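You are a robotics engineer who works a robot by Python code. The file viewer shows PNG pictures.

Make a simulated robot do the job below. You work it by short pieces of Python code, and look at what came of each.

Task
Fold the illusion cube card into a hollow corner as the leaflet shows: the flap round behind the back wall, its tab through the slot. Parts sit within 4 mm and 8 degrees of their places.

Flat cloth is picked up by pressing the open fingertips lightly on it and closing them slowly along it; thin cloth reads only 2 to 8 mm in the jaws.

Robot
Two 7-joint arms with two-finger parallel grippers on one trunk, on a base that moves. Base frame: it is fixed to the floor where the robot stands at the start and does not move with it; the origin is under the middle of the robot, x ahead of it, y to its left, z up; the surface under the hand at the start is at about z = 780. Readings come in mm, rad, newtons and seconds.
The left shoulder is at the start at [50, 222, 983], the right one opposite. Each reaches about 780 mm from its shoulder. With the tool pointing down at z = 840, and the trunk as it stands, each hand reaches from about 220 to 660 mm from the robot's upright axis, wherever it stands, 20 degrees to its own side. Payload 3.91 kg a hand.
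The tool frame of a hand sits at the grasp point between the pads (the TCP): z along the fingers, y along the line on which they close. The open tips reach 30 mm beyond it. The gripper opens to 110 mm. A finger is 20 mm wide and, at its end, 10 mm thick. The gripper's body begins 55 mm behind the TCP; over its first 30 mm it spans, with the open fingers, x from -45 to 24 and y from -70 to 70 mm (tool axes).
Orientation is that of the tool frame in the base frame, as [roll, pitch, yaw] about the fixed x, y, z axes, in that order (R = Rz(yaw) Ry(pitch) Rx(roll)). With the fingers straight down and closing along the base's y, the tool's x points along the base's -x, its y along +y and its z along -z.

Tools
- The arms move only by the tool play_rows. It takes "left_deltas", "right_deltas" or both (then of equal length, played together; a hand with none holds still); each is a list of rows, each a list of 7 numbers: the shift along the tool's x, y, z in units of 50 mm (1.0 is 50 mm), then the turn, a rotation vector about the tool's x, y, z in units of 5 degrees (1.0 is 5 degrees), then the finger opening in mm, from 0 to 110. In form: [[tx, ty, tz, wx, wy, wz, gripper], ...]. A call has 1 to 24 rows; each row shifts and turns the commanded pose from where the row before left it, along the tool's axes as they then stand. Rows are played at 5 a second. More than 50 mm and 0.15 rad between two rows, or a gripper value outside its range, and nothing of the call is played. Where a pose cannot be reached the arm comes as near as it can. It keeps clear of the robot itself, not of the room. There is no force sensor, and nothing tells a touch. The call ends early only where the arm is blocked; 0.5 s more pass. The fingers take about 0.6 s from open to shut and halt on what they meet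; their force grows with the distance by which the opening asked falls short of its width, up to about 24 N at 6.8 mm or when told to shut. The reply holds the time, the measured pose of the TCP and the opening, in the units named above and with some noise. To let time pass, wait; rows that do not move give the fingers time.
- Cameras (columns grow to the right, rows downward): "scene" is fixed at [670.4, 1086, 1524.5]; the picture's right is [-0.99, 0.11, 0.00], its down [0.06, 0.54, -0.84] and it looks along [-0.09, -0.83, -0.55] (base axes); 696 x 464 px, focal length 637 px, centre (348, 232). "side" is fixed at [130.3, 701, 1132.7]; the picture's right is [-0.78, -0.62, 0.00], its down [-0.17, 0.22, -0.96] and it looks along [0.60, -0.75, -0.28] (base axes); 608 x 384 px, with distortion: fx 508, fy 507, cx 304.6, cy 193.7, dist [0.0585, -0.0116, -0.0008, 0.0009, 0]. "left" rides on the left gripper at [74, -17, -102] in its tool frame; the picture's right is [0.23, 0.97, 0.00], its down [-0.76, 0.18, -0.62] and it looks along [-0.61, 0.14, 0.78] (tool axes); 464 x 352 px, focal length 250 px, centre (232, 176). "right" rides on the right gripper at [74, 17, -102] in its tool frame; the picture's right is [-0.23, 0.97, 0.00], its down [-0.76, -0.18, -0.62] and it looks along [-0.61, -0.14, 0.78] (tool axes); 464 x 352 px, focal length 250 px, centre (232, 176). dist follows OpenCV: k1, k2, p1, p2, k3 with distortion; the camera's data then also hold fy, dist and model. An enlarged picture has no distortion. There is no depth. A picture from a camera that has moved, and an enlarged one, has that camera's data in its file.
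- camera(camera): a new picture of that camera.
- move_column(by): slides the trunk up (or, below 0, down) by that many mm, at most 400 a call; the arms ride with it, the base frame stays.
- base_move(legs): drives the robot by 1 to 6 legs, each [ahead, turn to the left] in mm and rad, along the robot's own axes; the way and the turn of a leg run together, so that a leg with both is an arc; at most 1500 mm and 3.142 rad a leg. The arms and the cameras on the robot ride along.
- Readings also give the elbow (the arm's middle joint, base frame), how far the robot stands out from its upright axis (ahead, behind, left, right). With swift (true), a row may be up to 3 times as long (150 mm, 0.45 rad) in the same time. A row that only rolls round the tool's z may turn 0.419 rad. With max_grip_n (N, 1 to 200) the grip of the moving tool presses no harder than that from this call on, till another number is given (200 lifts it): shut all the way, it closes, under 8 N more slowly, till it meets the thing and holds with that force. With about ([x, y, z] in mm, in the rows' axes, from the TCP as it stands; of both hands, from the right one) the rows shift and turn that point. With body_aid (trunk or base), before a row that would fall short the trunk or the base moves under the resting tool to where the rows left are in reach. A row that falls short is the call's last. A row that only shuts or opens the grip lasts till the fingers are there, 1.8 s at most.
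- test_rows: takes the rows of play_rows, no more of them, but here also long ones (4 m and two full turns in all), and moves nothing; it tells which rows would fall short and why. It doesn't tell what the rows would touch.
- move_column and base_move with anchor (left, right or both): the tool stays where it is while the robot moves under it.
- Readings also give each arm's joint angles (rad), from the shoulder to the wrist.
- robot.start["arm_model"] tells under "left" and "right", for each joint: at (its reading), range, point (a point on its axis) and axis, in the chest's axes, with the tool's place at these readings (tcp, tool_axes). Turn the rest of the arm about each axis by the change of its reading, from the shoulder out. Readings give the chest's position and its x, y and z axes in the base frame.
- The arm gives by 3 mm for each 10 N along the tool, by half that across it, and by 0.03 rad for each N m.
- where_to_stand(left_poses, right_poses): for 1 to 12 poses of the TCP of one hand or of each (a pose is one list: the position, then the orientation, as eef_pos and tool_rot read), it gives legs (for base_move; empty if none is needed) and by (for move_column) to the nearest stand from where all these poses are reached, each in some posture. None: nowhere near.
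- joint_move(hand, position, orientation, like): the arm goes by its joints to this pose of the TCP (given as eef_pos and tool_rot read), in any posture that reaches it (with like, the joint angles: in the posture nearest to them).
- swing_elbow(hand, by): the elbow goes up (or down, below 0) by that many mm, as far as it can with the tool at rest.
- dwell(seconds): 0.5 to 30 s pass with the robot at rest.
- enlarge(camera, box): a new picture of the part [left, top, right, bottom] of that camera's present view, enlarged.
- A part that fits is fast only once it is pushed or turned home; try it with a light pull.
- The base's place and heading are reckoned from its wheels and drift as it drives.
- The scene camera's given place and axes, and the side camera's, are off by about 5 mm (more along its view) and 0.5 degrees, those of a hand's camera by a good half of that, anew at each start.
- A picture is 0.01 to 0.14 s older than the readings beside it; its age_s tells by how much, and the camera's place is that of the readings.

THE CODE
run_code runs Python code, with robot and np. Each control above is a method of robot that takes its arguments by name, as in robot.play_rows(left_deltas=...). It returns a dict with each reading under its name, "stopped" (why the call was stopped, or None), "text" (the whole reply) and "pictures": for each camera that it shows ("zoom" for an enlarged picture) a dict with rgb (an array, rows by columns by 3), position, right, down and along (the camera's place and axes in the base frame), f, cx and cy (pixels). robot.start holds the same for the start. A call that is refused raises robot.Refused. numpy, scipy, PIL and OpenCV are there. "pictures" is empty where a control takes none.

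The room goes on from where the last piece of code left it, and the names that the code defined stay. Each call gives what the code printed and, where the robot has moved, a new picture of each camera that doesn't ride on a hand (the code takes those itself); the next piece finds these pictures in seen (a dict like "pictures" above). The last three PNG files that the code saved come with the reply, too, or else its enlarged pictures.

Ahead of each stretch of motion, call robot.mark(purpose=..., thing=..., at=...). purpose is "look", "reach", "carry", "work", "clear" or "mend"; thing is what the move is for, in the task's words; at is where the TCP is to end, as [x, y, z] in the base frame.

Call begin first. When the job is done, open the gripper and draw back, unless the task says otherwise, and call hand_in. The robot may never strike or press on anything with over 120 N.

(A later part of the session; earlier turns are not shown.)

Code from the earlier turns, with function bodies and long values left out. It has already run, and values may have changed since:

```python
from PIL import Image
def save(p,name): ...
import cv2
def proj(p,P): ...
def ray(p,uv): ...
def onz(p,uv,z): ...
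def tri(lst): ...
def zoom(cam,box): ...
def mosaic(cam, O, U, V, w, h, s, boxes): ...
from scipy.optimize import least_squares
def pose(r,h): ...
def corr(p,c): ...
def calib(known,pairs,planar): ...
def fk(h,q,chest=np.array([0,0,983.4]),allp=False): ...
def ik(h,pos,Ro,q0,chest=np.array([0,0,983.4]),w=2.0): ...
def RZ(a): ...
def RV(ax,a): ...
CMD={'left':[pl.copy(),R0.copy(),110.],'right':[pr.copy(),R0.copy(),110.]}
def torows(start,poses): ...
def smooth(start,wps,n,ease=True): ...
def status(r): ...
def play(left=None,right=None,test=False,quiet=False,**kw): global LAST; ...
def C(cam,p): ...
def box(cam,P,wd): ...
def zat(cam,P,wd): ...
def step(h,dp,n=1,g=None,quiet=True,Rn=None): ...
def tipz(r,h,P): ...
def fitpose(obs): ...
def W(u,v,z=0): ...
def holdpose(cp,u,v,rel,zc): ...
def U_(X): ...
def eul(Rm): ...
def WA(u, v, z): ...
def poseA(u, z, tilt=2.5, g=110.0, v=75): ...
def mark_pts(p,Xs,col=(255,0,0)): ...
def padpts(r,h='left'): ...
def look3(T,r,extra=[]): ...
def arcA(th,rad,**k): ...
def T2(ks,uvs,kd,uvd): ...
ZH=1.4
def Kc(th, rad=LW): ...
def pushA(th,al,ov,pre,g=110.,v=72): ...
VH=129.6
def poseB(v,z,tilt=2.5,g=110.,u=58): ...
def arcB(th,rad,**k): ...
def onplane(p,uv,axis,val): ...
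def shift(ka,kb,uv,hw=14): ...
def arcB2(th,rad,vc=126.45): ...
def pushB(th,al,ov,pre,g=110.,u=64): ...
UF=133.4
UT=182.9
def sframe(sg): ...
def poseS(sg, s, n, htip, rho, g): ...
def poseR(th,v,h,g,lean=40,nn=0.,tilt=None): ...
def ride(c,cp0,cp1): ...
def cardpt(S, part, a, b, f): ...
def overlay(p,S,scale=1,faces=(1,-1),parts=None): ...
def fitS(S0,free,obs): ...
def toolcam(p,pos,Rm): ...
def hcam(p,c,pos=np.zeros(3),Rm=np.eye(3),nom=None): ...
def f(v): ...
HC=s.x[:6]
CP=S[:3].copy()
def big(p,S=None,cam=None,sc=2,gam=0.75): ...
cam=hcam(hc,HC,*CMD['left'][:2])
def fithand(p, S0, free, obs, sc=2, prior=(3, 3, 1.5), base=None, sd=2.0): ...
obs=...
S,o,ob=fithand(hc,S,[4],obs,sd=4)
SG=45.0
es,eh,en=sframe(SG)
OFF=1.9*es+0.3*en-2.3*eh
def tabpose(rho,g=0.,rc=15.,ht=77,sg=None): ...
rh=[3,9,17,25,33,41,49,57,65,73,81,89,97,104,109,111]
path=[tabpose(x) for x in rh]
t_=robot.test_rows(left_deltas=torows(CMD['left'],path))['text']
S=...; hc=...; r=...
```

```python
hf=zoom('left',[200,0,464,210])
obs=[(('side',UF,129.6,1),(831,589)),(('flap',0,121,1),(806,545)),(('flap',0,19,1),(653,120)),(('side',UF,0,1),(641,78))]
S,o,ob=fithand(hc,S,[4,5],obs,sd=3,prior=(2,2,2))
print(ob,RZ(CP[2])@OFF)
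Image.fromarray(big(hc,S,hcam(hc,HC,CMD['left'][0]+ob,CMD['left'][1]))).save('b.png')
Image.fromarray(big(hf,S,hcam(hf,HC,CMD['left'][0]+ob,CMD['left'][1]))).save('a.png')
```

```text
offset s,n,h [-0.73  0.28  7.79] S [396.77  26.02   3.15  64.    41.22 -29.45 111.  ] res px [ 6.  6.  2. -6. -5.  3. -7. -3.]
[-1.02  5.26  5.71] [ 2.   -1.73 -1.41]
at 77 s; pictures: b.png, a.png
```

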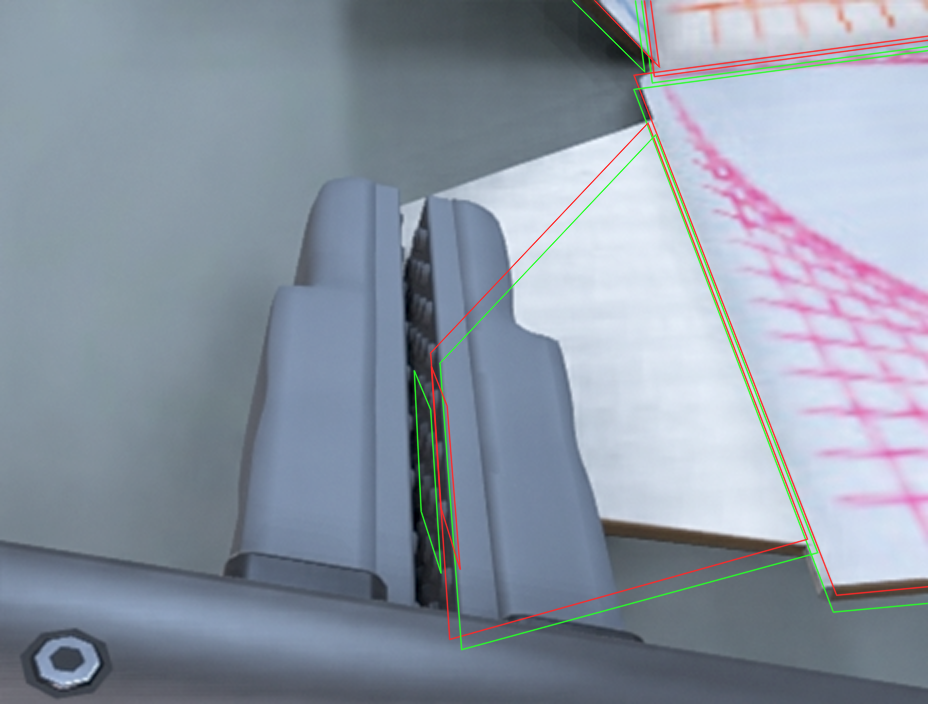

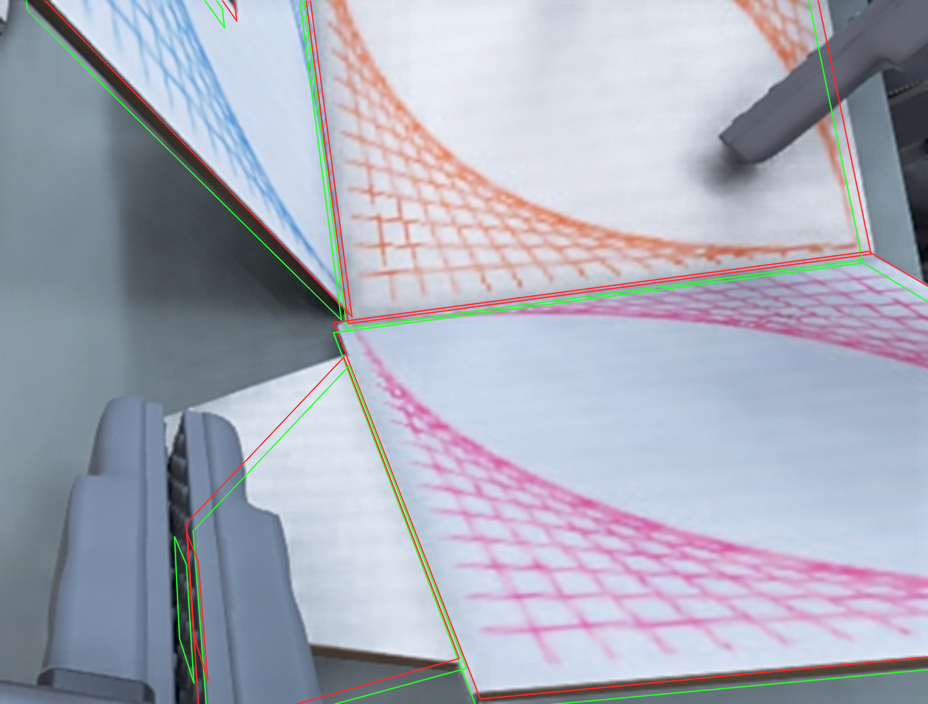

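```python
def resid(cam,S,ob_,sc):
    if len(ob_)==2: return proj(cam,cardpt(S,*ob_[0]))[0]*sc-ob_[1]
    A=proj(cam,cardpt(S,*ob_[0]))[0]*sc;B=proj(cam,cardpt(S,*ob_[1]))[0]*sc;d_=(B-A)/np.linalg.norm(B-A);w_=np.array(ob_[2])-A
    return np.array([d_[0]*w_[1]-d_[1]*w_[0]])
def fithand(obsl,S0,free,sc=2,prior=(2,2,2),mean=(0,0,0),base=None,sd=3.0):
    S0=np.array(S0,float);es,eh,en=sframe(45);B=RZ(S0[2])@np.c_[es,en,eh];base=base or CMD['left']
    def f(v):
        S=S0.copy();S[free]=v[3:];out=[]
        for p,obs in obsl:
            cam=hcam(p,HC,base[0]+B@v[:3],base[1]);out+=[resid(cam,S,o_,sc)/sd for o_ in obs]
        return np.concatenate(out+[(v[:3]-mean)/np.array(prior)])
    s=least_squares(f,np.r_[mean,S0[free]]);S=S0.copy();S[free]=s.x[3:]
    print('offset s,n,h',s.x[:3],'S',S,'sd',np.sqrt(np.diag(np.linalg.pinv(s.jac.T@s.jac))),'res px',np.round(s.fun[:-3]*sd));return S,s.x[:3],B@s.x[:3]
FT=(('flap',0,121,1),('flap',49.5,111.5,1));FB=(('flap',0,19,1),('flap',49.5,47.2,1))
o1=[(('side',UF,129.6,1),(831,587)),(('flap',0,121,1),(806,545)),(('flap',0,19,1),(653,120)),(*FT,(602,519)),(*FB,(436,196))]
o2=[(('base',0,VH-1,1),(870,252)),(('side',0,129.6,1),('side',UF,129.6,1),(920,656))]
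S,o,ob=fithand([(hc,o1),(hf,o2)],[*CP,64,45,0,111],[4,5],mean=(-1.9,-.3,2.3))
Image.fromarray(big(hc,S,hcam(hc,HC,CMD['left'][0]+ob,CMD['left'][1]))).save('b.png')
```

```text
offset s,n,h [-1.93 -0.28  6.41] S [396.77  26.02   3.15  64.    41.75   4.48 111.  ] sd [0.49 0.54 1.14 0.5  0.88] res px [ 0.  8.  3. -8. -6.  2. -1.  0. -0. -1.  1.]
at 77 s; pictures: b.png
```

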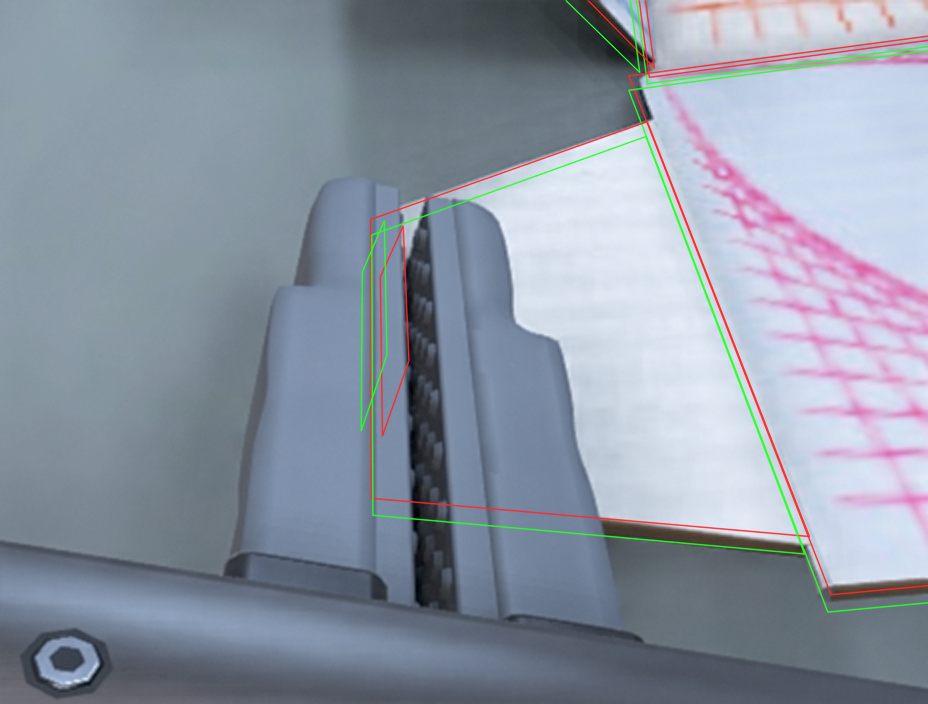

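```python
def tipK(th):
    t=np.radians(th);return np.array([11*np.cos(t)+1.5*np.sin(t),11*np.sin(t)-1.5*np.cos(t)])
def hem(th,be,g,gap=0.,t0=6.,ht=77):
    b_=np.radians(be);c_=np.array([np.sin(b_),np.cos(b_)]);t_=np.array([np.cos(b_),-np.sin(b_)])
    Mm=tipK(th)+(gap-g/2)*c_+(10-t0)*t_
    return poseS(SG,UT+Mm[0],Mm[1],ht,-be,g)
def fingers2d(ps):
    es,eh,en=sframe(SG);X=RZ(CP[2]).T@(ps[0]-WA(0,VH,ZH))-OFF;Rl_=RZ(CP[2]).T@ps[1];out=[]
    for sg_ in(1,-1):
        out.append([((X+Rl_@[x,sg_*(ps[2]/2+y),0])@es-UT,(X+Rl_@[x,sg_*(ps[2]/2+y),0])@en) for x,y in((-10,0),(10,0),(10,14),(-10,14))])
    return np.array(out)
def draw2d(pss,ths,name):
    ims=[]
    for ps,th in zip(pss,ths):
        im=np.full((200,200,3),255,np.uint8);T_=lambda P:np.int32(np.array([100+2.2*np.array(P)[...,0],100-2.2*np.array(P)[...,1]]).T)
        cv2.polylines(im,[T_([(-49.5,0),(0,0),(11*np.cos(np.radians(th)),11*np.sin(np.radians(th)))])],False,(0,0,0),6)
        for F,col in zip(fingers2d(ps),((255,0,0),(0,0,255))):cv2.polylines(im,[T_(F)],True,col,1)
        ims.append(im)
    while len(ims)%7:ims.append(np.full((200,200,3),255,np.uint8))
    Image.fromarray(np.vstack([np.hstack(ims[i:i+7]) for i in range(0,len(ims),7)])).save(name)
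un=[tabpose(x) for x in (107,99,91,83,75,67)]+[tabpose(59,8,rc=14),tabpose(51,20,rc=12)]
end=hem(50,58,38,gap=5)
ce=fingers2d(end)[:,:2].mean((0,1));print(ce)
rs=np.arange(43,-58,-8.0)
for i,x in enumerate(rs):
    w_=min(1,(i+1)/len(rs));r_=np.radians(x)
    cc=np.array([7.5,9.0])*(1-w_)**2+np.array([1.0,3])*2*w_*(1-w_)+ce*w_**2
    un.append(poseS(SG,UT+cc[0],cc[1],77,x,min(38,29+9*i)))
un.append(end)
print(len(un));draw2d(un,[100,95,88,80,72,65,55]+[50]*30,'a.png')
print(robot.test_rows(left_deltas=torows(CMD['left'],un))['text'])
```

```text
[-1.53 -3.35]
22
every row is in reach
at 77 s; pictures: scene, side, a.png
```

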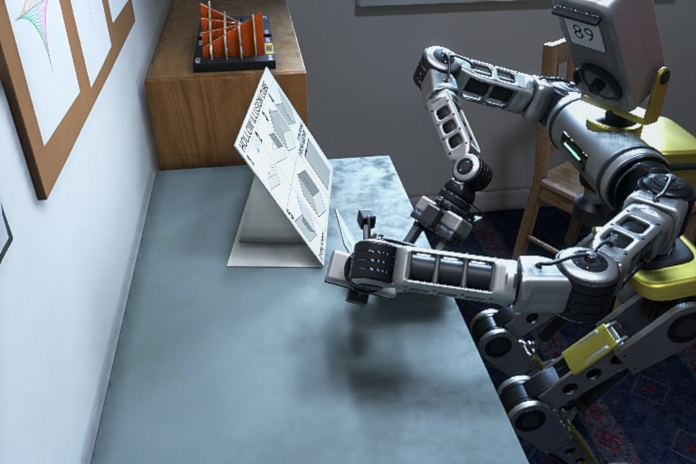

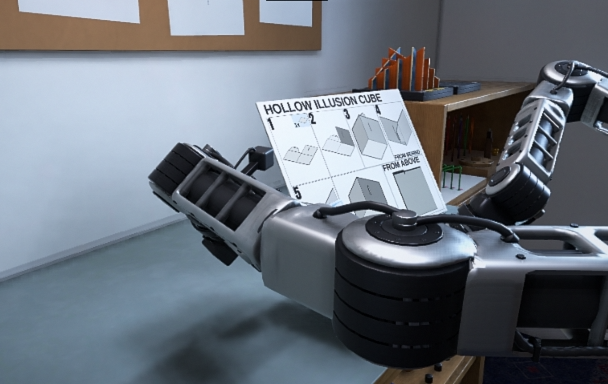

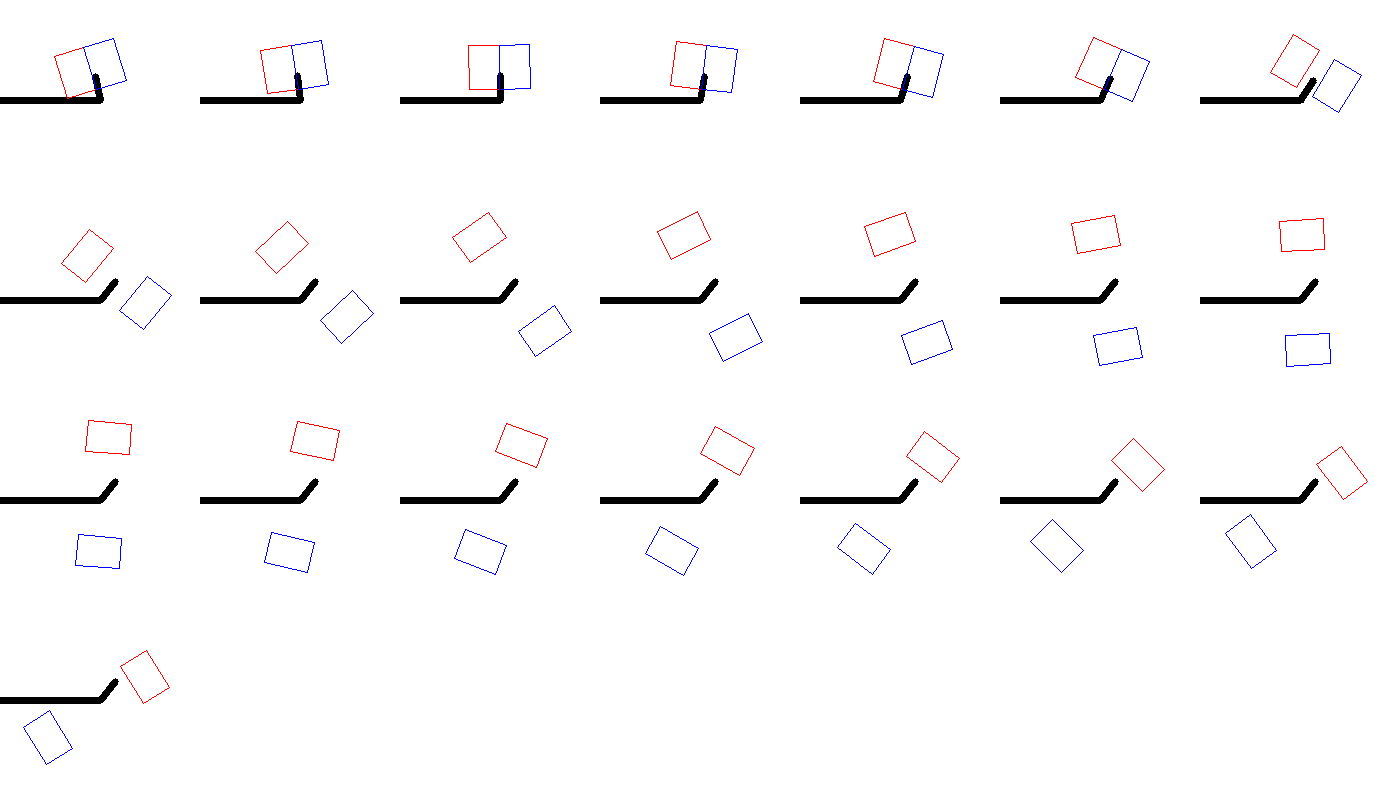

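```python
un=[tabpose(x) for x in (107,99,91,83,75,67)]+[tabpose(59,8,rc=14),tabpose(51,20,rc=12)]
end=hem(50,58,43,gap=7)
ce=fingers2d(end)[:,:2].mean((0,1))
for i,x in enumerate(rs):
    w_=min(1,(i+1)/len(rs))
    cc=np.array([7.5,9.0])*(1-w_)**2+np.array([1.0,3])*2*w_*(1-w_)+ce*w_**2
    un.append(poseS(SG,UT+cc[0],cc[1],77,x,min(43,31+12*i)))
un.append(end)
robot.mark(purpose='work',thing='tab of the card (jaws astride its crease)',at=[float(v) for v in end[0]])
r=play(left=un)
hc=zoom('left',[170,90,330,211]);S=np.array([*CP,64,44,0,50])
Image.fromarray(big(hc)).save('a.png')
es,eh,en=sframe(45);B_=RZ(CP[2])@np.c_[es,en,eh]
cam=hcam(hc,HC,CMD['left'][0]+B_@[-1.9,-.3,4],CMD['left'][1])
Image.fromarray(big(hc,S,cam)).save('b.png')
```

```text
left pos [568.3 240.9 855.5] err [ 0.27 -0.82  0.91] rot err [-0.17  0.24  0.12] open 42.9 q [ 1.77  0.76 -1.94  1.   -0.53  1.32  1.12] elb [276.3, 412.8, 1014.4]
right pos [425.2  82.9 811.2] err [ 1.01 -0.35  2.7 ] rot err [ 0.18 -0.43 -0.21] open 59.8 q [ 1.89  0.15 -1.94  1.96 -2.21  1.01 -1.57] elb [334.6, -249.4, 1061.8]
t 81.3 stopped None chest [-1.1, -0.5, 977.7]
at 81 s; pictures: scene, side, a.png, b.png
```

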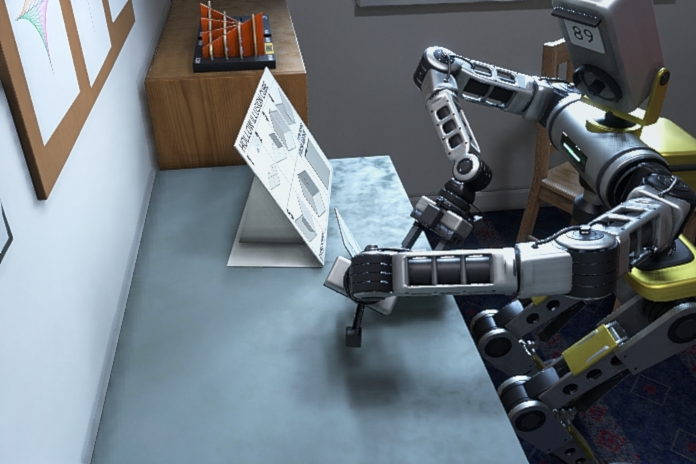

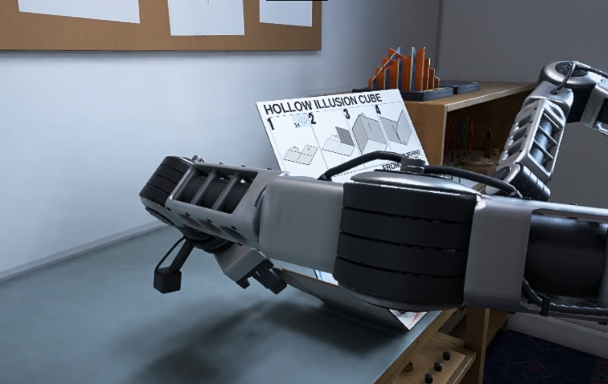

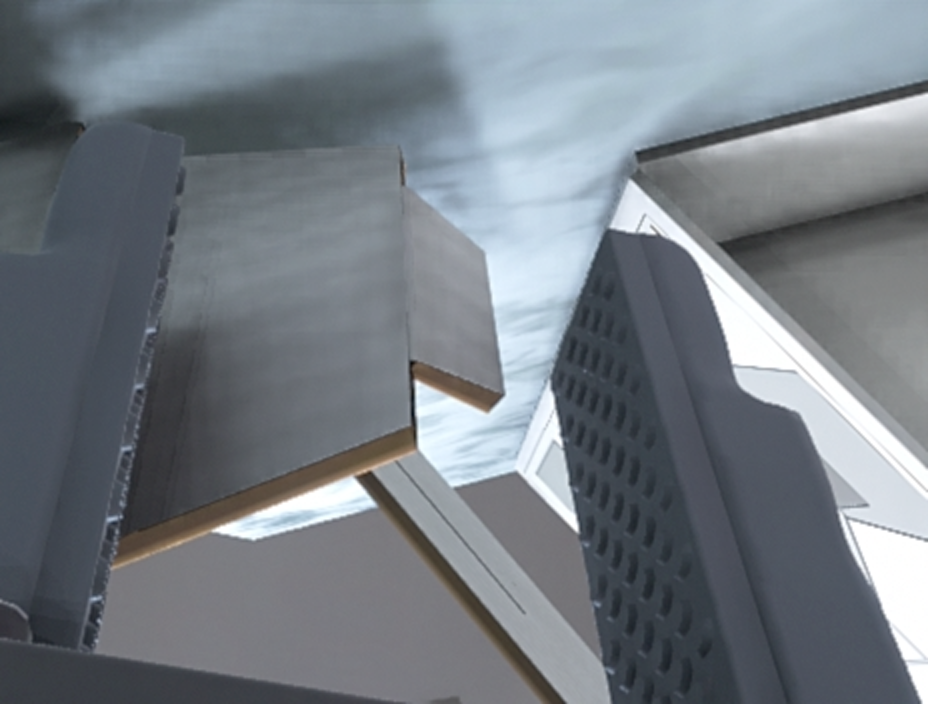

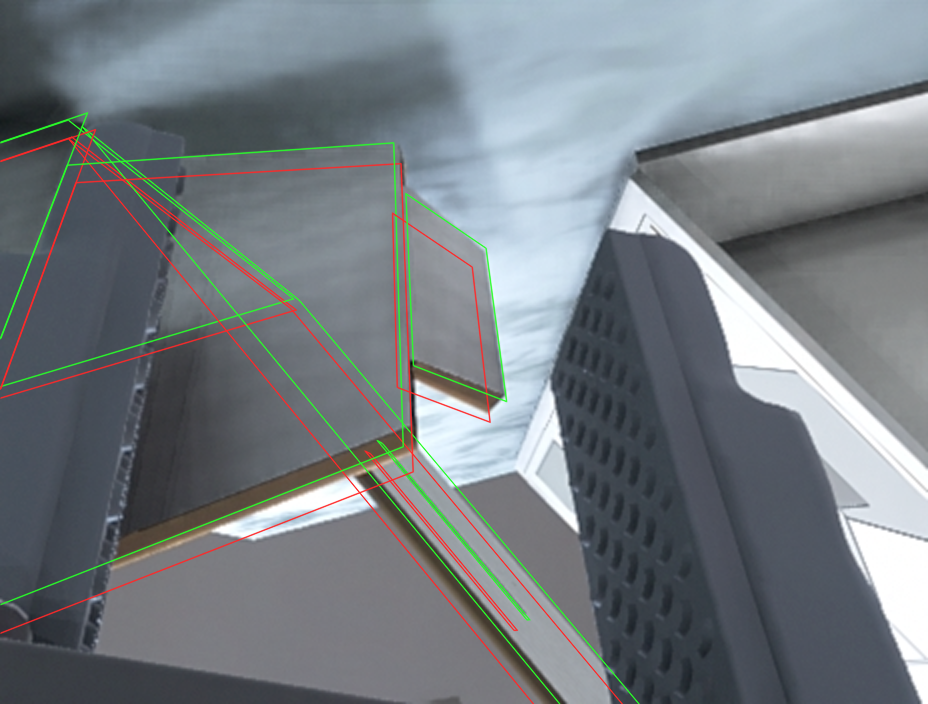

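```python
FTo=(('flap',0,121,-1),('flap',49.5,111.5,-1));FBo=(('flap',0,19,-1),('flap',49.5,47.2,-1))
o1=[(('flap',49.5,111.5,-1),(408,428)),(('flap',49.5,111.5,1),(415,448)),(('flap',49.5,47.2,-1),(398,147)),(('tab',11,95.6,-1),(503,394)),(('tab',11,95.6,1),(488,412)),(('tab',11,63.5,-1),(485,252)),(('tab',0,98,-1),(413,361)),(*FTo,(125,537)),(*FBo,(190,156))]
S,o,ob=fithand([(hc,o1)],[*CP,64,44,0,50],[4,5,6],mean=(-1.9,-.3,4),prior=(1,1,2))
Image.fromarray(big(hc,S,hcam(hc,HC,CMD['left'][0]+ob,CMD['left'][1]))).save('b.png')
def in_cmd(X,ob):
    # a point of the card in the planning axes (s from the tab crease, n, h) as the commanded hand sees it
    es,eh,en=sframe(SG);Y=RZ(CP[2]).T@(X-ob-WA(0,VH,ZH))-OFF;return np.array([Y@es-UT,Y@en,Y@eh])
for pt in [('flap',49.5,88,0),('tab',11,88,-1),('flap',30,95,0)]:print(pt,in_cmd(cardpt(S,*pt),ob))
```

```text
offset s,n,h [-2.03 -1.84  6.7 ] S [396.77  26.02   3.15  64.    42.84   1.08  51.74] sd [0.25 0.6  1.37 0.36 0.61 1.61] res px [-3.  2. -1.  7.  0. -3.  2.  1. -1.  3.  1. -2.  3. -7.  3. -1.]
('flap', 49.5, 88, 0) [ 0.12 -0.85 83.57]
('tab', 11, 88, -1) [ 7.92  7.04 83.87]
('flap', 30, 95, 0) [-19.37  -1.48  90.55]
at 81 s; pictures: b.png
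```

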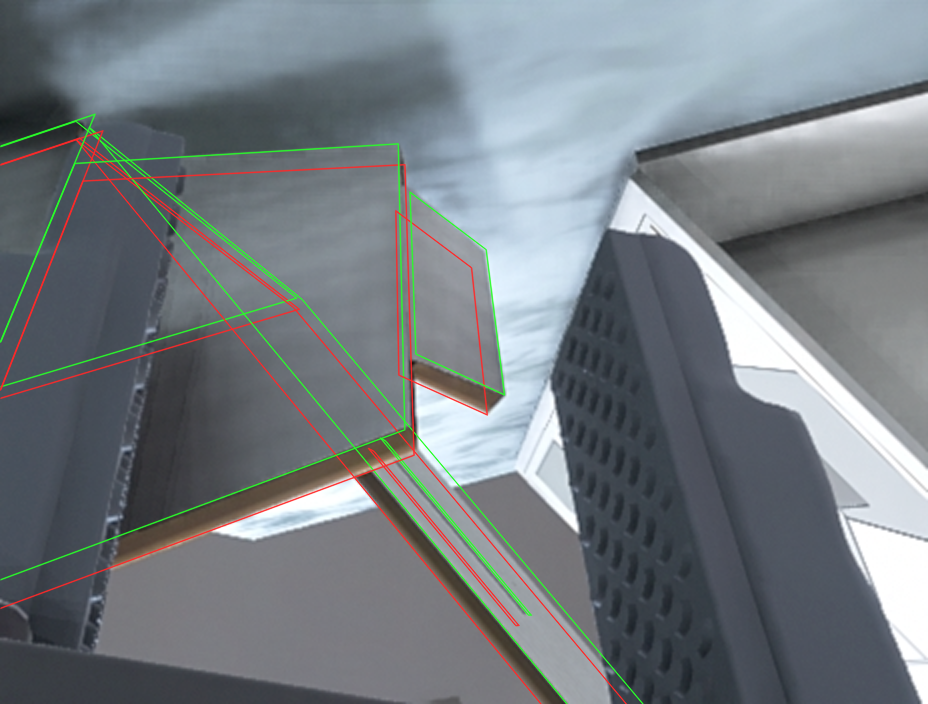

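```python
es,eh,en=sframe(SG);OFF=OFF-0.7*en
seq=[(52,58,37,2.5),(54,58,33.5,0),(61,55,30.3,0),(71,49,27,0),(83,41.5,23,0),(95,34,19.5,0)]
ps=[hem(*x) for x in seq]
gs=[40]+[x[2] for x in seq]
path=[(p,Rm,g) for (p,Rm,_),g in zip(ps+[ps[-1]],gs)]
robot.mark(purpose='work',thing='tab of the card (press its crease)',at=[float(v) for v in hem(150,0,8.3)[0]])
r=play(left=path)
hc=zoom('left',[180,100,310,199]);S=np.array([*CP,64,43,0,95])
Image.fromarray(big(hc)).save('a.png')
Image.fromarray(big(hc,S,hcam(hc,HC,CMD['left'][0]+ob,CMD['left'][1]))).save('b.png')
```

```text
left pos [568.6 238.3 858.1] err [ 0.07 -0.84  0.91] rot err [0.01 0.04 0.16] open 20.2 q [ 1.74  0.76 -1.86  1.   -0.6   1.33  0.73] elb [274.9, 412.7, 1010.8]
right pos [425.1  83.1 811.2] err [ 0.91 -0.15  2.7 ] rot err [ 0.16 -0.3   0.  ] open 59.8 q [ 1.89  0.15 -1.94  1.96 -2.21  1.01 -1.57] elb [332.2, -248.3, 1061.5]
t 83.8 stopped None chest [-1.1, -0.5, 977.7]
at 84 s; pictures: scene, side, a.png, b.png
```

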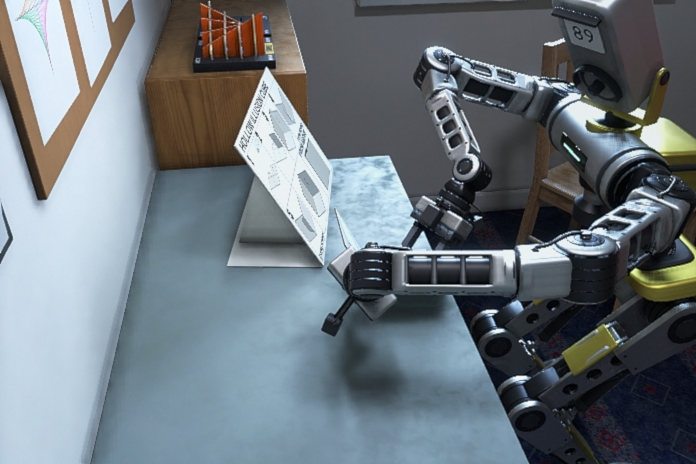

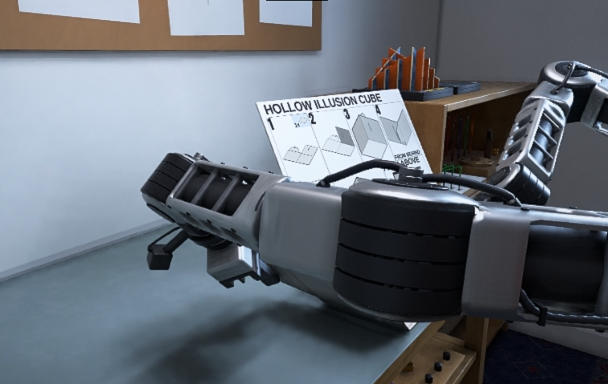

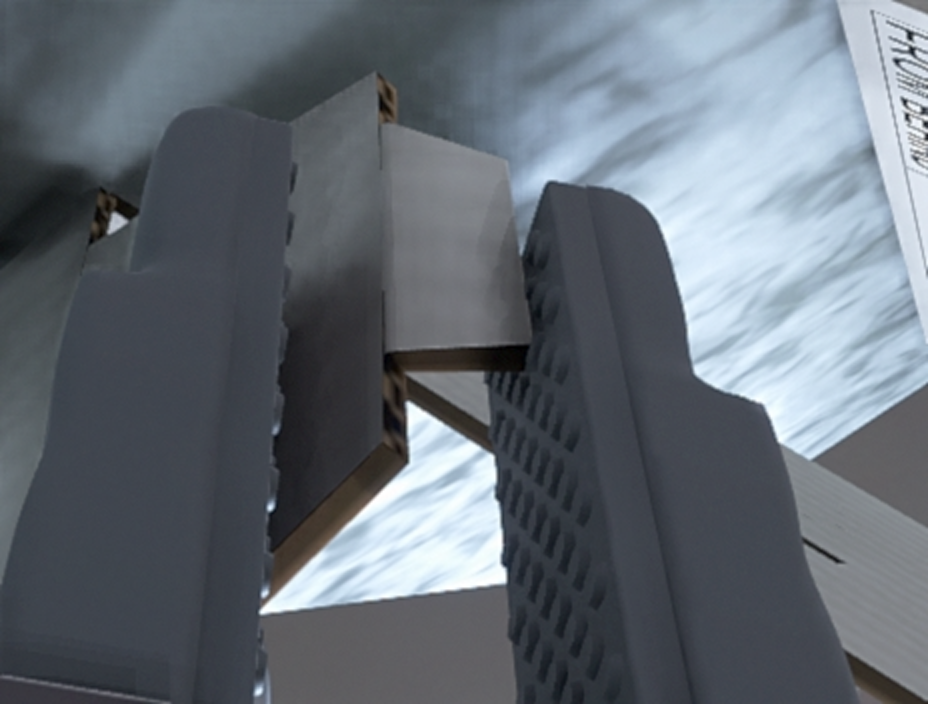

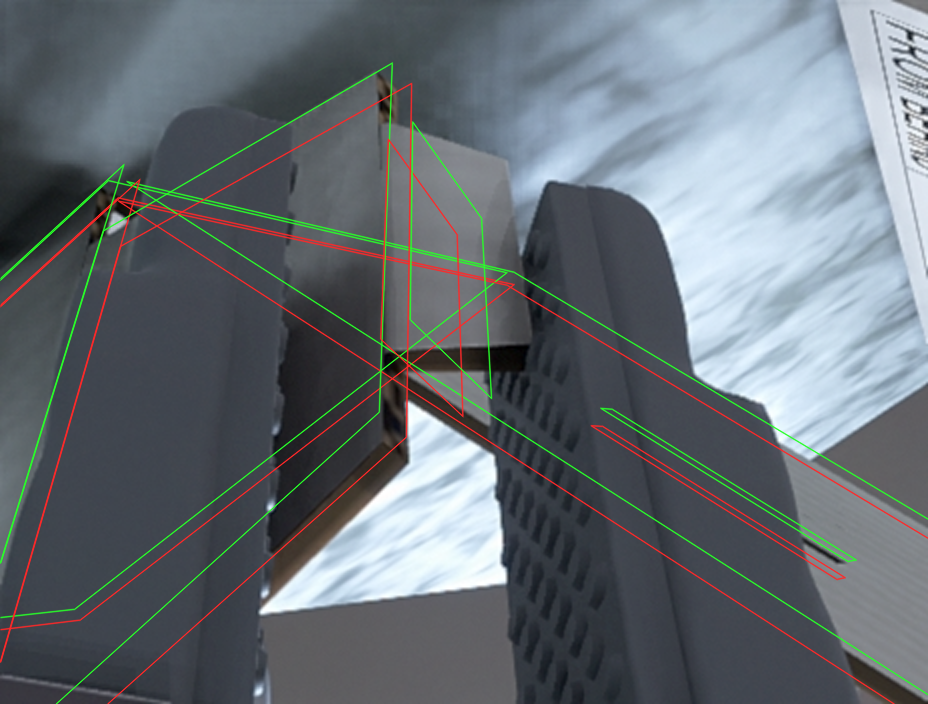

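```python
o1=[(('flap',49.5,111.5,-1),(384,441)),(('flap',49.5,111.5,1),(409,462)),(('flap',49.5,47.2,-1),(375,72)),(('flap',49.5,47.2,1),(397,92)),(('tab',11,95.6,-1),(529,344)),(('tab',11,63.5,-1),(507,160)),(('tab',0,98,-1),(388,352)),(*FTo,(275,548)),(*FBo,(295,120)),(('side',UF,0,-1),(100,188))]
S1,o,ob1=fithand([(hc,o1)],[*CP,64,43,0,60],[4,5,6],mean=(-2,-1.5,6),prior=(4,2,1))
Image.fromarray(big(hc,S1,hcam(hc,HC,CMD['left'][0]+ob1,CMD['left'][1]))).save('b.png')
cam=hcam(hc,HC,CMD['left'][0]+ob1,CMD['left'][1])
for pt in [('flap',49.5,88,0),('tab',11,88,-1),('tab',11,88,1),('flap',30,95,-1),('flap',0,95,0)]:
    print(pt,in_cmd(cardpt(S1,*pt),ob1),'tool',CMD['left'][1].T@(cardpt(S1,*pt)-ob1-CMD['left'][0]))
k1=zat('scene',WA(130,70,60),140);Image.fromarray(np.hstack([k1['rgb'],overlay(C('scene',k1),S1)])).save('c.png')
kr=robot.camera(camera='right')['pictures']['right'];save(kr,'a.png')
```

```text
offset s,n,h [-0.25 -1.4   6.17] S [396.77  26.02   3.15  64.    45.12  -2.1   53.64] sd [0.32 0.4  0.75 0.21 0.54 1.46] res px [ -6.   6.  -3.   8.   0.   2.  -2.   1.  -0.  -0.  -2.  -0.   5. -10.   0.  -2.  12. -15.]
('flap', 49.5, 88, 0) [-1.68  0.16 84.14] tool [ 0.27 -0.55 22.86]
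('tab', 11, 88, -1) [ 6.3   7.87 84.12] tool [ 2.58 10.31 22.88]
('tab', 11, 88, 1) [ 4.03  9.68 84.12] tool [-0.32 10.53 22.88]
('flap', 30, 95, -1) [-21.22  -0.56  91.14] tool [-15.52 -12.07  15.86]
('flap', 0, 95, 0) [-51.15   1.99  91.13] tool [-41.76 -26.69  15.87]
at 84 s; pictures: b.png, c.png, a.png
```

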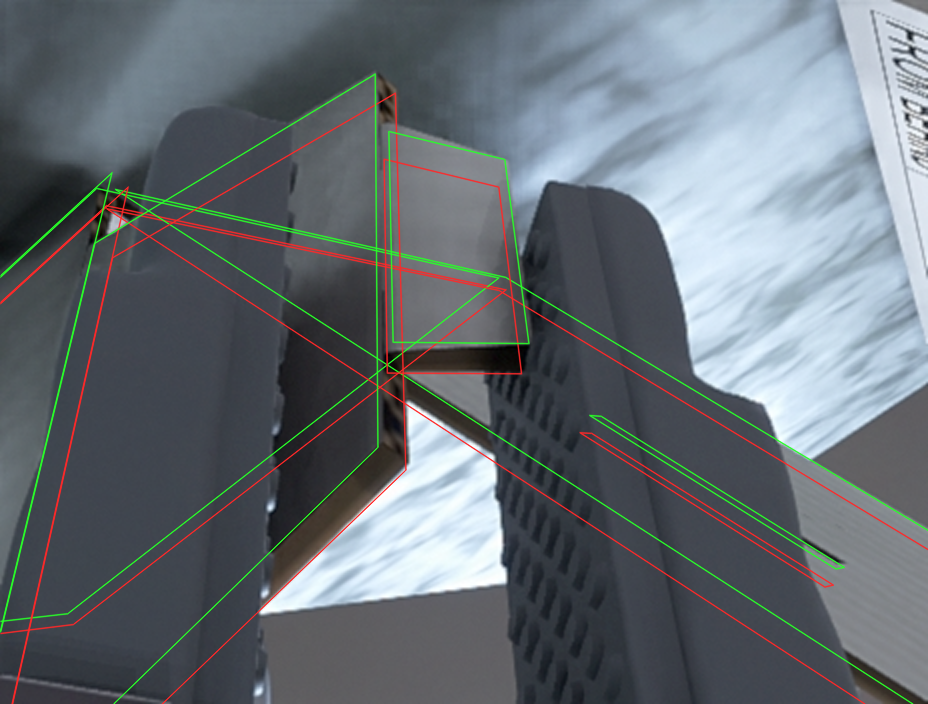

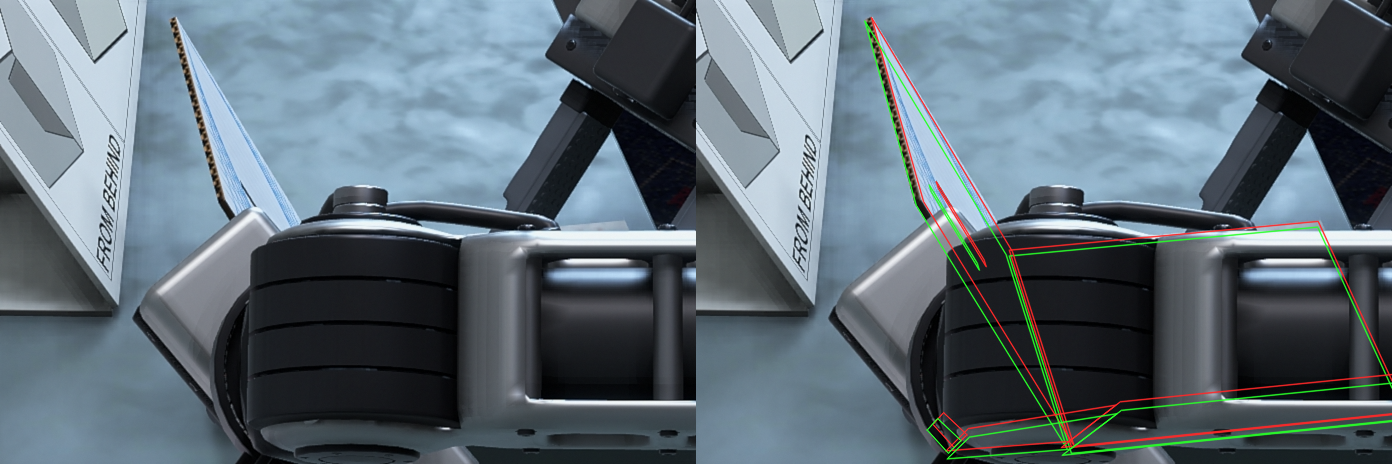

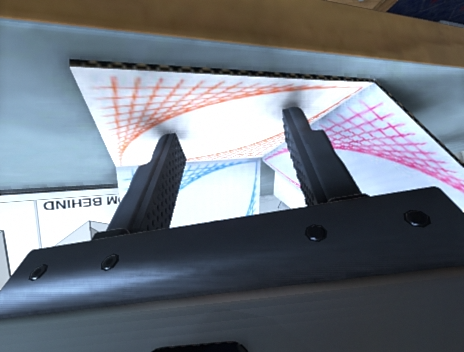

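```python
import math,time
from scipy.optimize import minimize
def sim(traj,kw=300.,mu=0.6,err=(0,0),kx=1.5,xlim=5.,th0=53.,nsub=8,verbose=False):
    # traj rows: (cx,cn,beta,g); fingers A(+c) and B(-c); card dofs x,y,phi*49.5,th*11
    kf=0.77*kw;kt=0.28*kw;ky=kw/88**2;KC=25.
    rest=math.radians(th0);xr=0.;q=np.array([0,0,0,rest*11.]);
    def frames(q,f):
        x,y,ph,th=q[0],q[1],q[2]/49.5,q[3]/11
        c1,s1=math.cos(ph),math.sin(ph);hx,hy=x-49.5+49.5*c1,y+49.5*s1;c2,s2=math.cos(ph+th),math.sin(ph+th)
        b=math.radians(f[2]);tc,ts=math.cos(b),-math.sin(b);cx,cn=f[0]+err[0],f[1]+err[1];o=f[3]/2+6
        return [(x-49.5-60,y,1.,0.,60.,1.5),(hx-24.75*c1,hy-24.75*s1,c1,s1,24.75,1.5),(hx+5.5*c2,hy+5.5*s2,c2,s2,5.5,1.5),(cx-ts*o,cn+tc*o,tc,ts,10.,6.),(cx+ts*o,cn-tc*o,tc,ts,10.,6.)]
    CT=[(2,(5.5,-1.5),3),(2,(5.5,1.5),3),(3,(-10,-6),2),(2,(-5.5,-1.5),3),(1,(24.75,-1.5),4),(2,(-5.5,-1.5),4),(4,(-10,6),1),(4,(-10,6),0),(3,(-10,-6),1),(1,(24.75,-1.5),3)]
    def loc(F,i,p,j):
        a_,b_=F[i],F[j];X=a_[0]+a_[2]*p[0]-a_[3]*p[1]-b_[0];Y=a_[1]+a_[3]*p[0]+a_[2]*p[1]-b_[1]
        return X*b_[2]+Y*b_[3],-X*b_[3]+Y*b_[2]
    def pen(F,k):
        i,p,j=CT[k];u,v=loc(F,i,p,j);pu=F[j][4]-abs(u);pv=F[j][5]-abs(v)
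        if j<2: return (pv if pu>-0.01 else -1,0,u,v)
        return (pv,0,u,v) if pv<pu else (pu,1,u,v)
    fr=[];log=[];pk=0;Pmax=0
    traj=np.array(traj,float)
    for n_ in range(1,len(traj)):
        for sub in range(1,nsub+1):
            f=traj[n_-1]+(traj[n_]-traj[n_-1])*sub/nsub
            Fp=frames(q,traj[n_-1]+(traj[n_]-traj[n_-1])*(sub-1)/nsub);prev=[loc(Fp,*c_) for c_ in CT];q0=q.copy()
            for it in range(3):
                def E(q):
                    F=frames(q,f);e=0.5*kx*(q[0]-xr)**2+0.5*ky*q[1]**2+0.5*kf*(q[2]/49.5)**2+0.5*kt*(q[3]/11-rest)**2+0.002*((q[1]-q0[1])**2+(q[2]-q0[2])**2)
                    for k in range(len(CT)):
                        d_=pen(F,k)[0]
                        if d_>0:e+=0.5*KC*d_*d_
                    for k,N,ax in fr:
                        s_=loc(F,*CT[k])[ax]-prev[k][ax];e+=mu*N*math.sqrt(s_*s_+1e-4)
                    return e
                q=minimize(E,q,method='BFGS',options={'gtol':2e-3,'maxiter':40}).x
                F=frames(q,f);new=[]
                for k in range(len(CT)):
                    d_,ax,u,v=pen(F,k)
                    if d_>0:new.append((k,KC*d_,ax))
                fr=new
            P=kx*(q[0]-xr);Pmax=max(Pmax,abs(P))
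            if abs(P)>xlim:xr=q[0]-math.copysign(xlim/kx,P)
            rest=max(rest,0.5*q[3]/11)
        u,v=loc(F,2,(5.5,-1.5),3)
        log.append([q[0],q[1],math.degrees(q[2]/49.5),math.degrees(q[3]/11),u+10,v+6,sum(N for k,N,_ in fr if CT[k][2]==3 or CT[k][0]==3),Pmax])
    return np.array(log)
def hem2(th,be,g,gap=0.,t0=6.,dx=0.):
    b_=np.radians(be);c_=np.array([np.sin(b_),np.cos(b_)]);t_=np.array([np.cos(b_),-np.sin(b_)])
    Mm=tipK(th)+(gap-g/2)*c_+(10-t0)*t_;return (Mm[0]+dx,Mm[1],be,g)
t0_=time.time()
old=[hem2(50,58,43,7)]+[hem2(*x) for x in seq]
for kw,mu in((300,0.5),(300,0.9),(100,0.5),(100,0.9)):
    print(kw,mu,'x y phi th t gap N Pmax');print(sim(old,kw,mu,nsub=6)[2:])
print(time.time()-t0_)
```

```text
300 0.5 x y phi th t gap N Pmax
[[-0.08 -0.48 -0.03 53.56  7.77  0.    0.11  0.12]
 [-0.09 -0.89 -0.23 53.56 10.08  0.01  0.13  0.14]
 [-0.34 -0.61 -0.72 55.03 11.93  0.03  0.66  0.51]
 [-1.15  1.36 -2.66 60.85 12.37  0.11  2.67  1.72]]
300 0.9 x y phi th t gap N Pmax
[[-0.39 -0.62  1.01 56.28  6.25  0.02  0.5   0.59]
 [-0.89 -1.92  2.78 61.06  6.33  0.04  1.06  1.33]
 [-1.16 -2.96  3.29 64.3   7.96  0.06  1.49  1.77]
 [-1.35 -0.31 -0.05 78.53  8.01  0.2   4.99  2.16]]
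100 0.5 x y phi th t gap N Pmax
[[-0.03 -0.52 -0.06 53.67  7.84  0.    0.04  0.05]
 [-0.03 -0.96 -0.23 53.58 10.17  0.    0.04  0.05]
 [-0.2  -0.33 -1.21 56.65 11.91  0.02  0.4   0.3 ]
 [-0.56  2.46 -4.47 67.57 12.08  0.06  1.38  0.84]]
100 0.9 x y phi th t gap N Pmax
[[-0.16 -0.97  1.07 56.9   6.5   0.01  0.2   0.23]
 [-0.35 -2.79  3.27 62.83  6.58  0.02  0.43  0.53]
 [-0.54 -3.05  3.49 73.23  6.67  0.04  1.09  0.81]
 [-0.44 -0.4   0.21 89.28  6.7   0.08  2.08  0.83]]
0.9190349578857422
at 84 s; pictures: none, as the robot has not moved
```

```python
def geo(th,d,t0,gap=0.,dx=0.,sq=0.):
    K=tipK(th);v=K-np.array([-d,-1.5]);L_=np.linalg.norm(v);be=math.degrees(math.atan2(v[0],v[1])-math.asin(t0/L_));g=math.sqrt(L_**2-t0**2)
    m=hem2(th,be,g,0,t0,dx);return (m[0],m[1],be,g+2*gap-sq)
def trial(tr,name,cases=None):
    out=[]
    cases=cases or [(kw,mu,e,kx) for kw,kx in((150,1.5),(400,1.0),(800,1.0)) for mu in(0.35,0.5,0.8) for e in((0,0),(1,1),(-1,-1),(1,-1),(-1,1))]
    for kw,mu,e,kx in cases:
        lg=sim(tr,kw,mu,e,kx=kx,nsub=5);out.append((lg[-1,3],lg[-1,7]))
    out=np.array(out);print(name,'ok',np.mean(out[:,0]>130));print(np.round(out[:,0]).reshape(-1,15));print('Pmax',np.round(out[:,1].reshape(-1,15).max(1),1))
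T1=[geo(53,9,2.5,3),geo(53,9,2.5),geo(65,9,2.5,dx=-1),geo(80,8,2.5,dx=-1.5),geo(95,8,2.5,dx=-1.5),geo(110,9,3,dx=-1),geo(130,11,4),geo(152,14,5)]
T2=[geo(53,55,5,3),geo(53,55,5),geo(70,55,5,dx=-2),geo(85,55,5,dx=-3),geo(97,50,5,dx=-3.5),geo(100,35,4.5,dx=-3.5),geo(102,24,4,dx=-3.5),geo(105,16,3.5,dx=-3),geo(110,11,3.5,dx=-2),geo(130,11,4,dx=-1),geo(152,14,5)]
T3=[geo(53,20,3,3),geo(53,20,3),geo(70,20,3,dx=-1.5),geo(85,17,3,dx=-2.5),geo(97,13,3,dx=-2.5),geo(110,11,3,dx=-2),geo(130,11,4,dx=-1),geo(152,14,5)]
t0_=time.time()
for T_,nm in((T1,'T1'),(T2,'T2'),(T3,'T3')):
    print(np.array(T_)[:,2:].T);trial(T_,nm)
print(time.time()-t0_)
```

```text
[[53.39 53.39 46.41 34.66 24.68 15.94  5.56 -0.06]
 [25.1  19.1  18.34 16.41 15.   13.7  11.33  7.98]]
T1 ok 0.28888888888888886
[[150. 112.  53.  47. 111. 150. 148. 150. 138. 150. 148. 140. 149. 141. 148.]
 [ 38.  38.  53.  38.  53.  76.  75. 111.  75. 102. 124.  81. 130. 113. 130.]
 [ 39.  38.  39.  39.  38.  39.  39.  40.  40.  72.  80.  78.  83.  77.  83.]]
Pmax [5.4 6.  5.6]
[[76.99 76.99 74.66 73.01 70.35 62.96 52.8  38.92 21.58  5.56 -0.06]
 [69.32 63.32 61.02 58.55 51.46 36.51 26.06 18.91 14.66 11.33  7.98]]
T2 ok 0.3333333333333333
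[[ 51.  46.  56.  47.  56. 148. 147. 146. 148. 148. 143. 139. 148. 145. 145.]
 [ 37.  37.  37.  37.  37. 125. 124. 127. 127. 124. 137. 135. 138. 137. 137.]
 [ 38.  38.  38.  38.  38.  39.  39.  39.  39.  39.  78.  79.  77.  77.  79.]]
Pmax [3.4 5.5 5.7]
[[65.5  65.5  59.54 50.15 36.74 23.52  5.56 -0.06]
 [35.2  29.2  27.44 22.83 17.96 14.77 11.33  7.98]]
T3 ok 0.4666666666666667
[[102. 148.  56.  99.  56. 149. 149. 146. 149. 148. 149. 147. 151. 148. 149.]
 [ 51.  37.  52.  38.  53. 135. 130. 140. 131. 137. 142. 139. 144. 140. 142.]
 [ 38.  38.  39.  39.  38.  79.  79.  40.  40.  79.  86.  86.  86.  86.  86.]]
Pmax [4.5 5.2 5.5]
41.428555727005005
at 84 s; pictures: none, as the robot has not moved
```

```python
def trial(tr,name):
    out=[]
    for kw in(150,400,800):
        for mu in(0.35,0.5,0.8):
            for e in((0,0),(.7,.7),(-.7,-.7),(.7,-.7),(-.7,.7)):
                lg=sim(tr,kw,mu,e,kx=2.0,xlim=10,nsub=5);out.append((lg[-1,3],lg[-1,7]))
    out=np.array(out);print(name,'ok',np.mean(out[:,0]>125));print(np.round(out[:,0]).reshape(-1,15));print('Pmax',np.round(out[:,1].reshape(-1,15).max(1),1))
T4=[geo(53,24,2,3),geo(53,24,2),geo(70,24,2,dx=-1.5),geo(86,22,2,dx=-3),geo(100,18,1.5,dx=-3.5),geo(112,14,1.5,dx=-3.5),geo(125,12,2,dx=-3),geo(140,12,3,dx=-2),geo(155,14,5,dx=-1)]
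T5=[geo(53,45,4,3),geo(53,45,4),geo(70,45,4,dx=-1.5),geo(86,42,3.5,dx=-3),geo(100,34,2.5,dx=-3.5),geo(110,24,1.5,dx=-4),geo(120,17,1,dx=-4),geo(132,13,1.5,dx=-3),geo(143,12,3,dx=-2),geo(155,14,5,dx=-1)]
for T_,nm in((T4,'T4'),(T5,'T5')):
    print(np.array(T_)[:,2:].T);trial(T_,nm)
print(sim(T5,400,0.5,kx=2,xlim=10))
```

```text
[[70.11 70.11 65.12 58.78 50.38 37.42 22.68  8.78 -2.6 ]
 [39.11 33.11 31.23 27.16 21.56 16.59 13.16 10.3   7.29]]
T4 ok 0.8222222222222222
[[153. 153. 153. 153. 153. 153. 154. 153. 154. 153. 157. 156. 158. 157. 158.]
 [145. 147. 112. 147. 113. 149. 149. 148. 151. 148. 153. 153. 154. 153. 153.]
 [ 50.  51.  49.  50.  51. 143. 113. 144. 142. 143. 147. 146. 148. 147. 148.]]
Pmax [ 3.   6.5 10.8]
[[75.65 75.65 72.82 70.02 65.44 56.84 44.09 25.5   6.71 -2.6 ]
 [59.5  53.5  51.28 45.83 35.76 24.88 17.36 12.55  9.74  7.29]]
T5 ok 0.8888888888888888
[[153. 153. 153. 153. 153. 153. 153. 153. 153. 153. 155. 154. 156. 155. 155.]
 [146. 147. 142. 147. 143. 146. 147. 145. 148. 145. 152. 150. 152. 152. 151.]
 [ 77.  77.  76.  76.  77. 138. 137. 138. 139. 137. 145. 144. 146. 145. 146.]]
Pmax [ 3.2  7.6 11. ]
[[  0.     0.     0.    53.     4.    -0.     0.     0.  ]
 [ -1.66  -0.05   0.27  67.98   4.02   0.14   3.43   3.32]
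 [ -2.72  -0.01  -0.44  85.65   4.04   0.26   6.38   5.45]
 [ -3.29   0.42  -1.97  97.97   4.05   0.33   8.35   6.59]
 [ -3.3    1.78  -4.53 108.24   4.08   0.41  10.14   6.76]
 [ -2.29   2.91  -5.95 119.9    4.1    0.46  11.39   6.76]
 [ -1.14   1.46  -3.08 130.18   4.14   0.49  12.15   6.76]
 [ -0.92  -0.7    0.44 138.18   4.65   0.45  11.37   6.76]
 [ -1.74  -1.08   1.13 146.35   5.17   1.06  26.6    6.76]]
at 84 s; pictures: none, as the robot has not moved
```

```python
def gpose(m,ht=76): return poseS(SG,UT+m[0],m[1],ht,-m[2],m[3])
def clearB(m,cl=2.5): return (m[0],m[1]-cl*0.3,m[2],m[3])
pre=[(0.5,-0.5,38,30),(-1.0,-1.2,46,37),(-4,-1.8,54,44),(-8,-2.3,62,51),(-13,-2.8,70,60)]
m=geo(53,45,3.5,6);pre.append((m[0],m[1]-1.0,m[2],m[3]));print(pre[-1])
Lp=[gpose(m) for m in pre]
draw2d(Lp,[53]*6,'c.png')
c=CMD['right']
Rp=[(c[0],c[1],70),(c[0],c[1],80),(c[0],c[1],90),(c[0],c[1],98),(c[0]+[0,0,-1.2],c[1],98),(c[0]+[0,0,-2.5],c[1],98)]
print(robot.test_rows(left_deltas=torows(CMD['left'],Lp))['text'])
robot.mark(purpose='mend',thing='tab of the card (jaws set anew, base held firmer)',at=[float(v) for v in Lp[-1][0]])
r=play(left=Lp,right=Rp)
hc=zoom('left',[170,90,340,219]);S=np.array([*CP,64,43,0,53])
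Image.fromarray(big(hc)).save('a.png')
Image.fromarray(big(hc,S,hcam(hc,HC,CMD['left'][0]+ob,CMD['left'][1]))).save('b.png')
```

```text
(np.float64(-16.621253739491635), np.float64(-5.820260295933901), 76.18651229582552, 65.53045367829688)
every row is in reach
left pos [553.5 239.8 853.2] err [ 0.18 -2.46  1.37] rot err [0.07 0.06 0.04] open 65.0 q [ 1.81  0.81 -2.    1.1  -0.51  1.26  1.44] elb [264.9, 424.9, 1022.2]
right pos [425.8  84.  811.2] err [1.61 0.75 5.2 ] rot err [ 0.3  -0.35  0.2 ] open 97.9 q [ 1.88  0.15 -1.95  1.96 -2.22  1.   -1.57] elb [333.8, -247.6, 1062.6]
t 85.5 stopped None chest [-0.7, -0.1, 981.0]
at 86 s; pictures: scene, side, c.png, a.png, b.png
```

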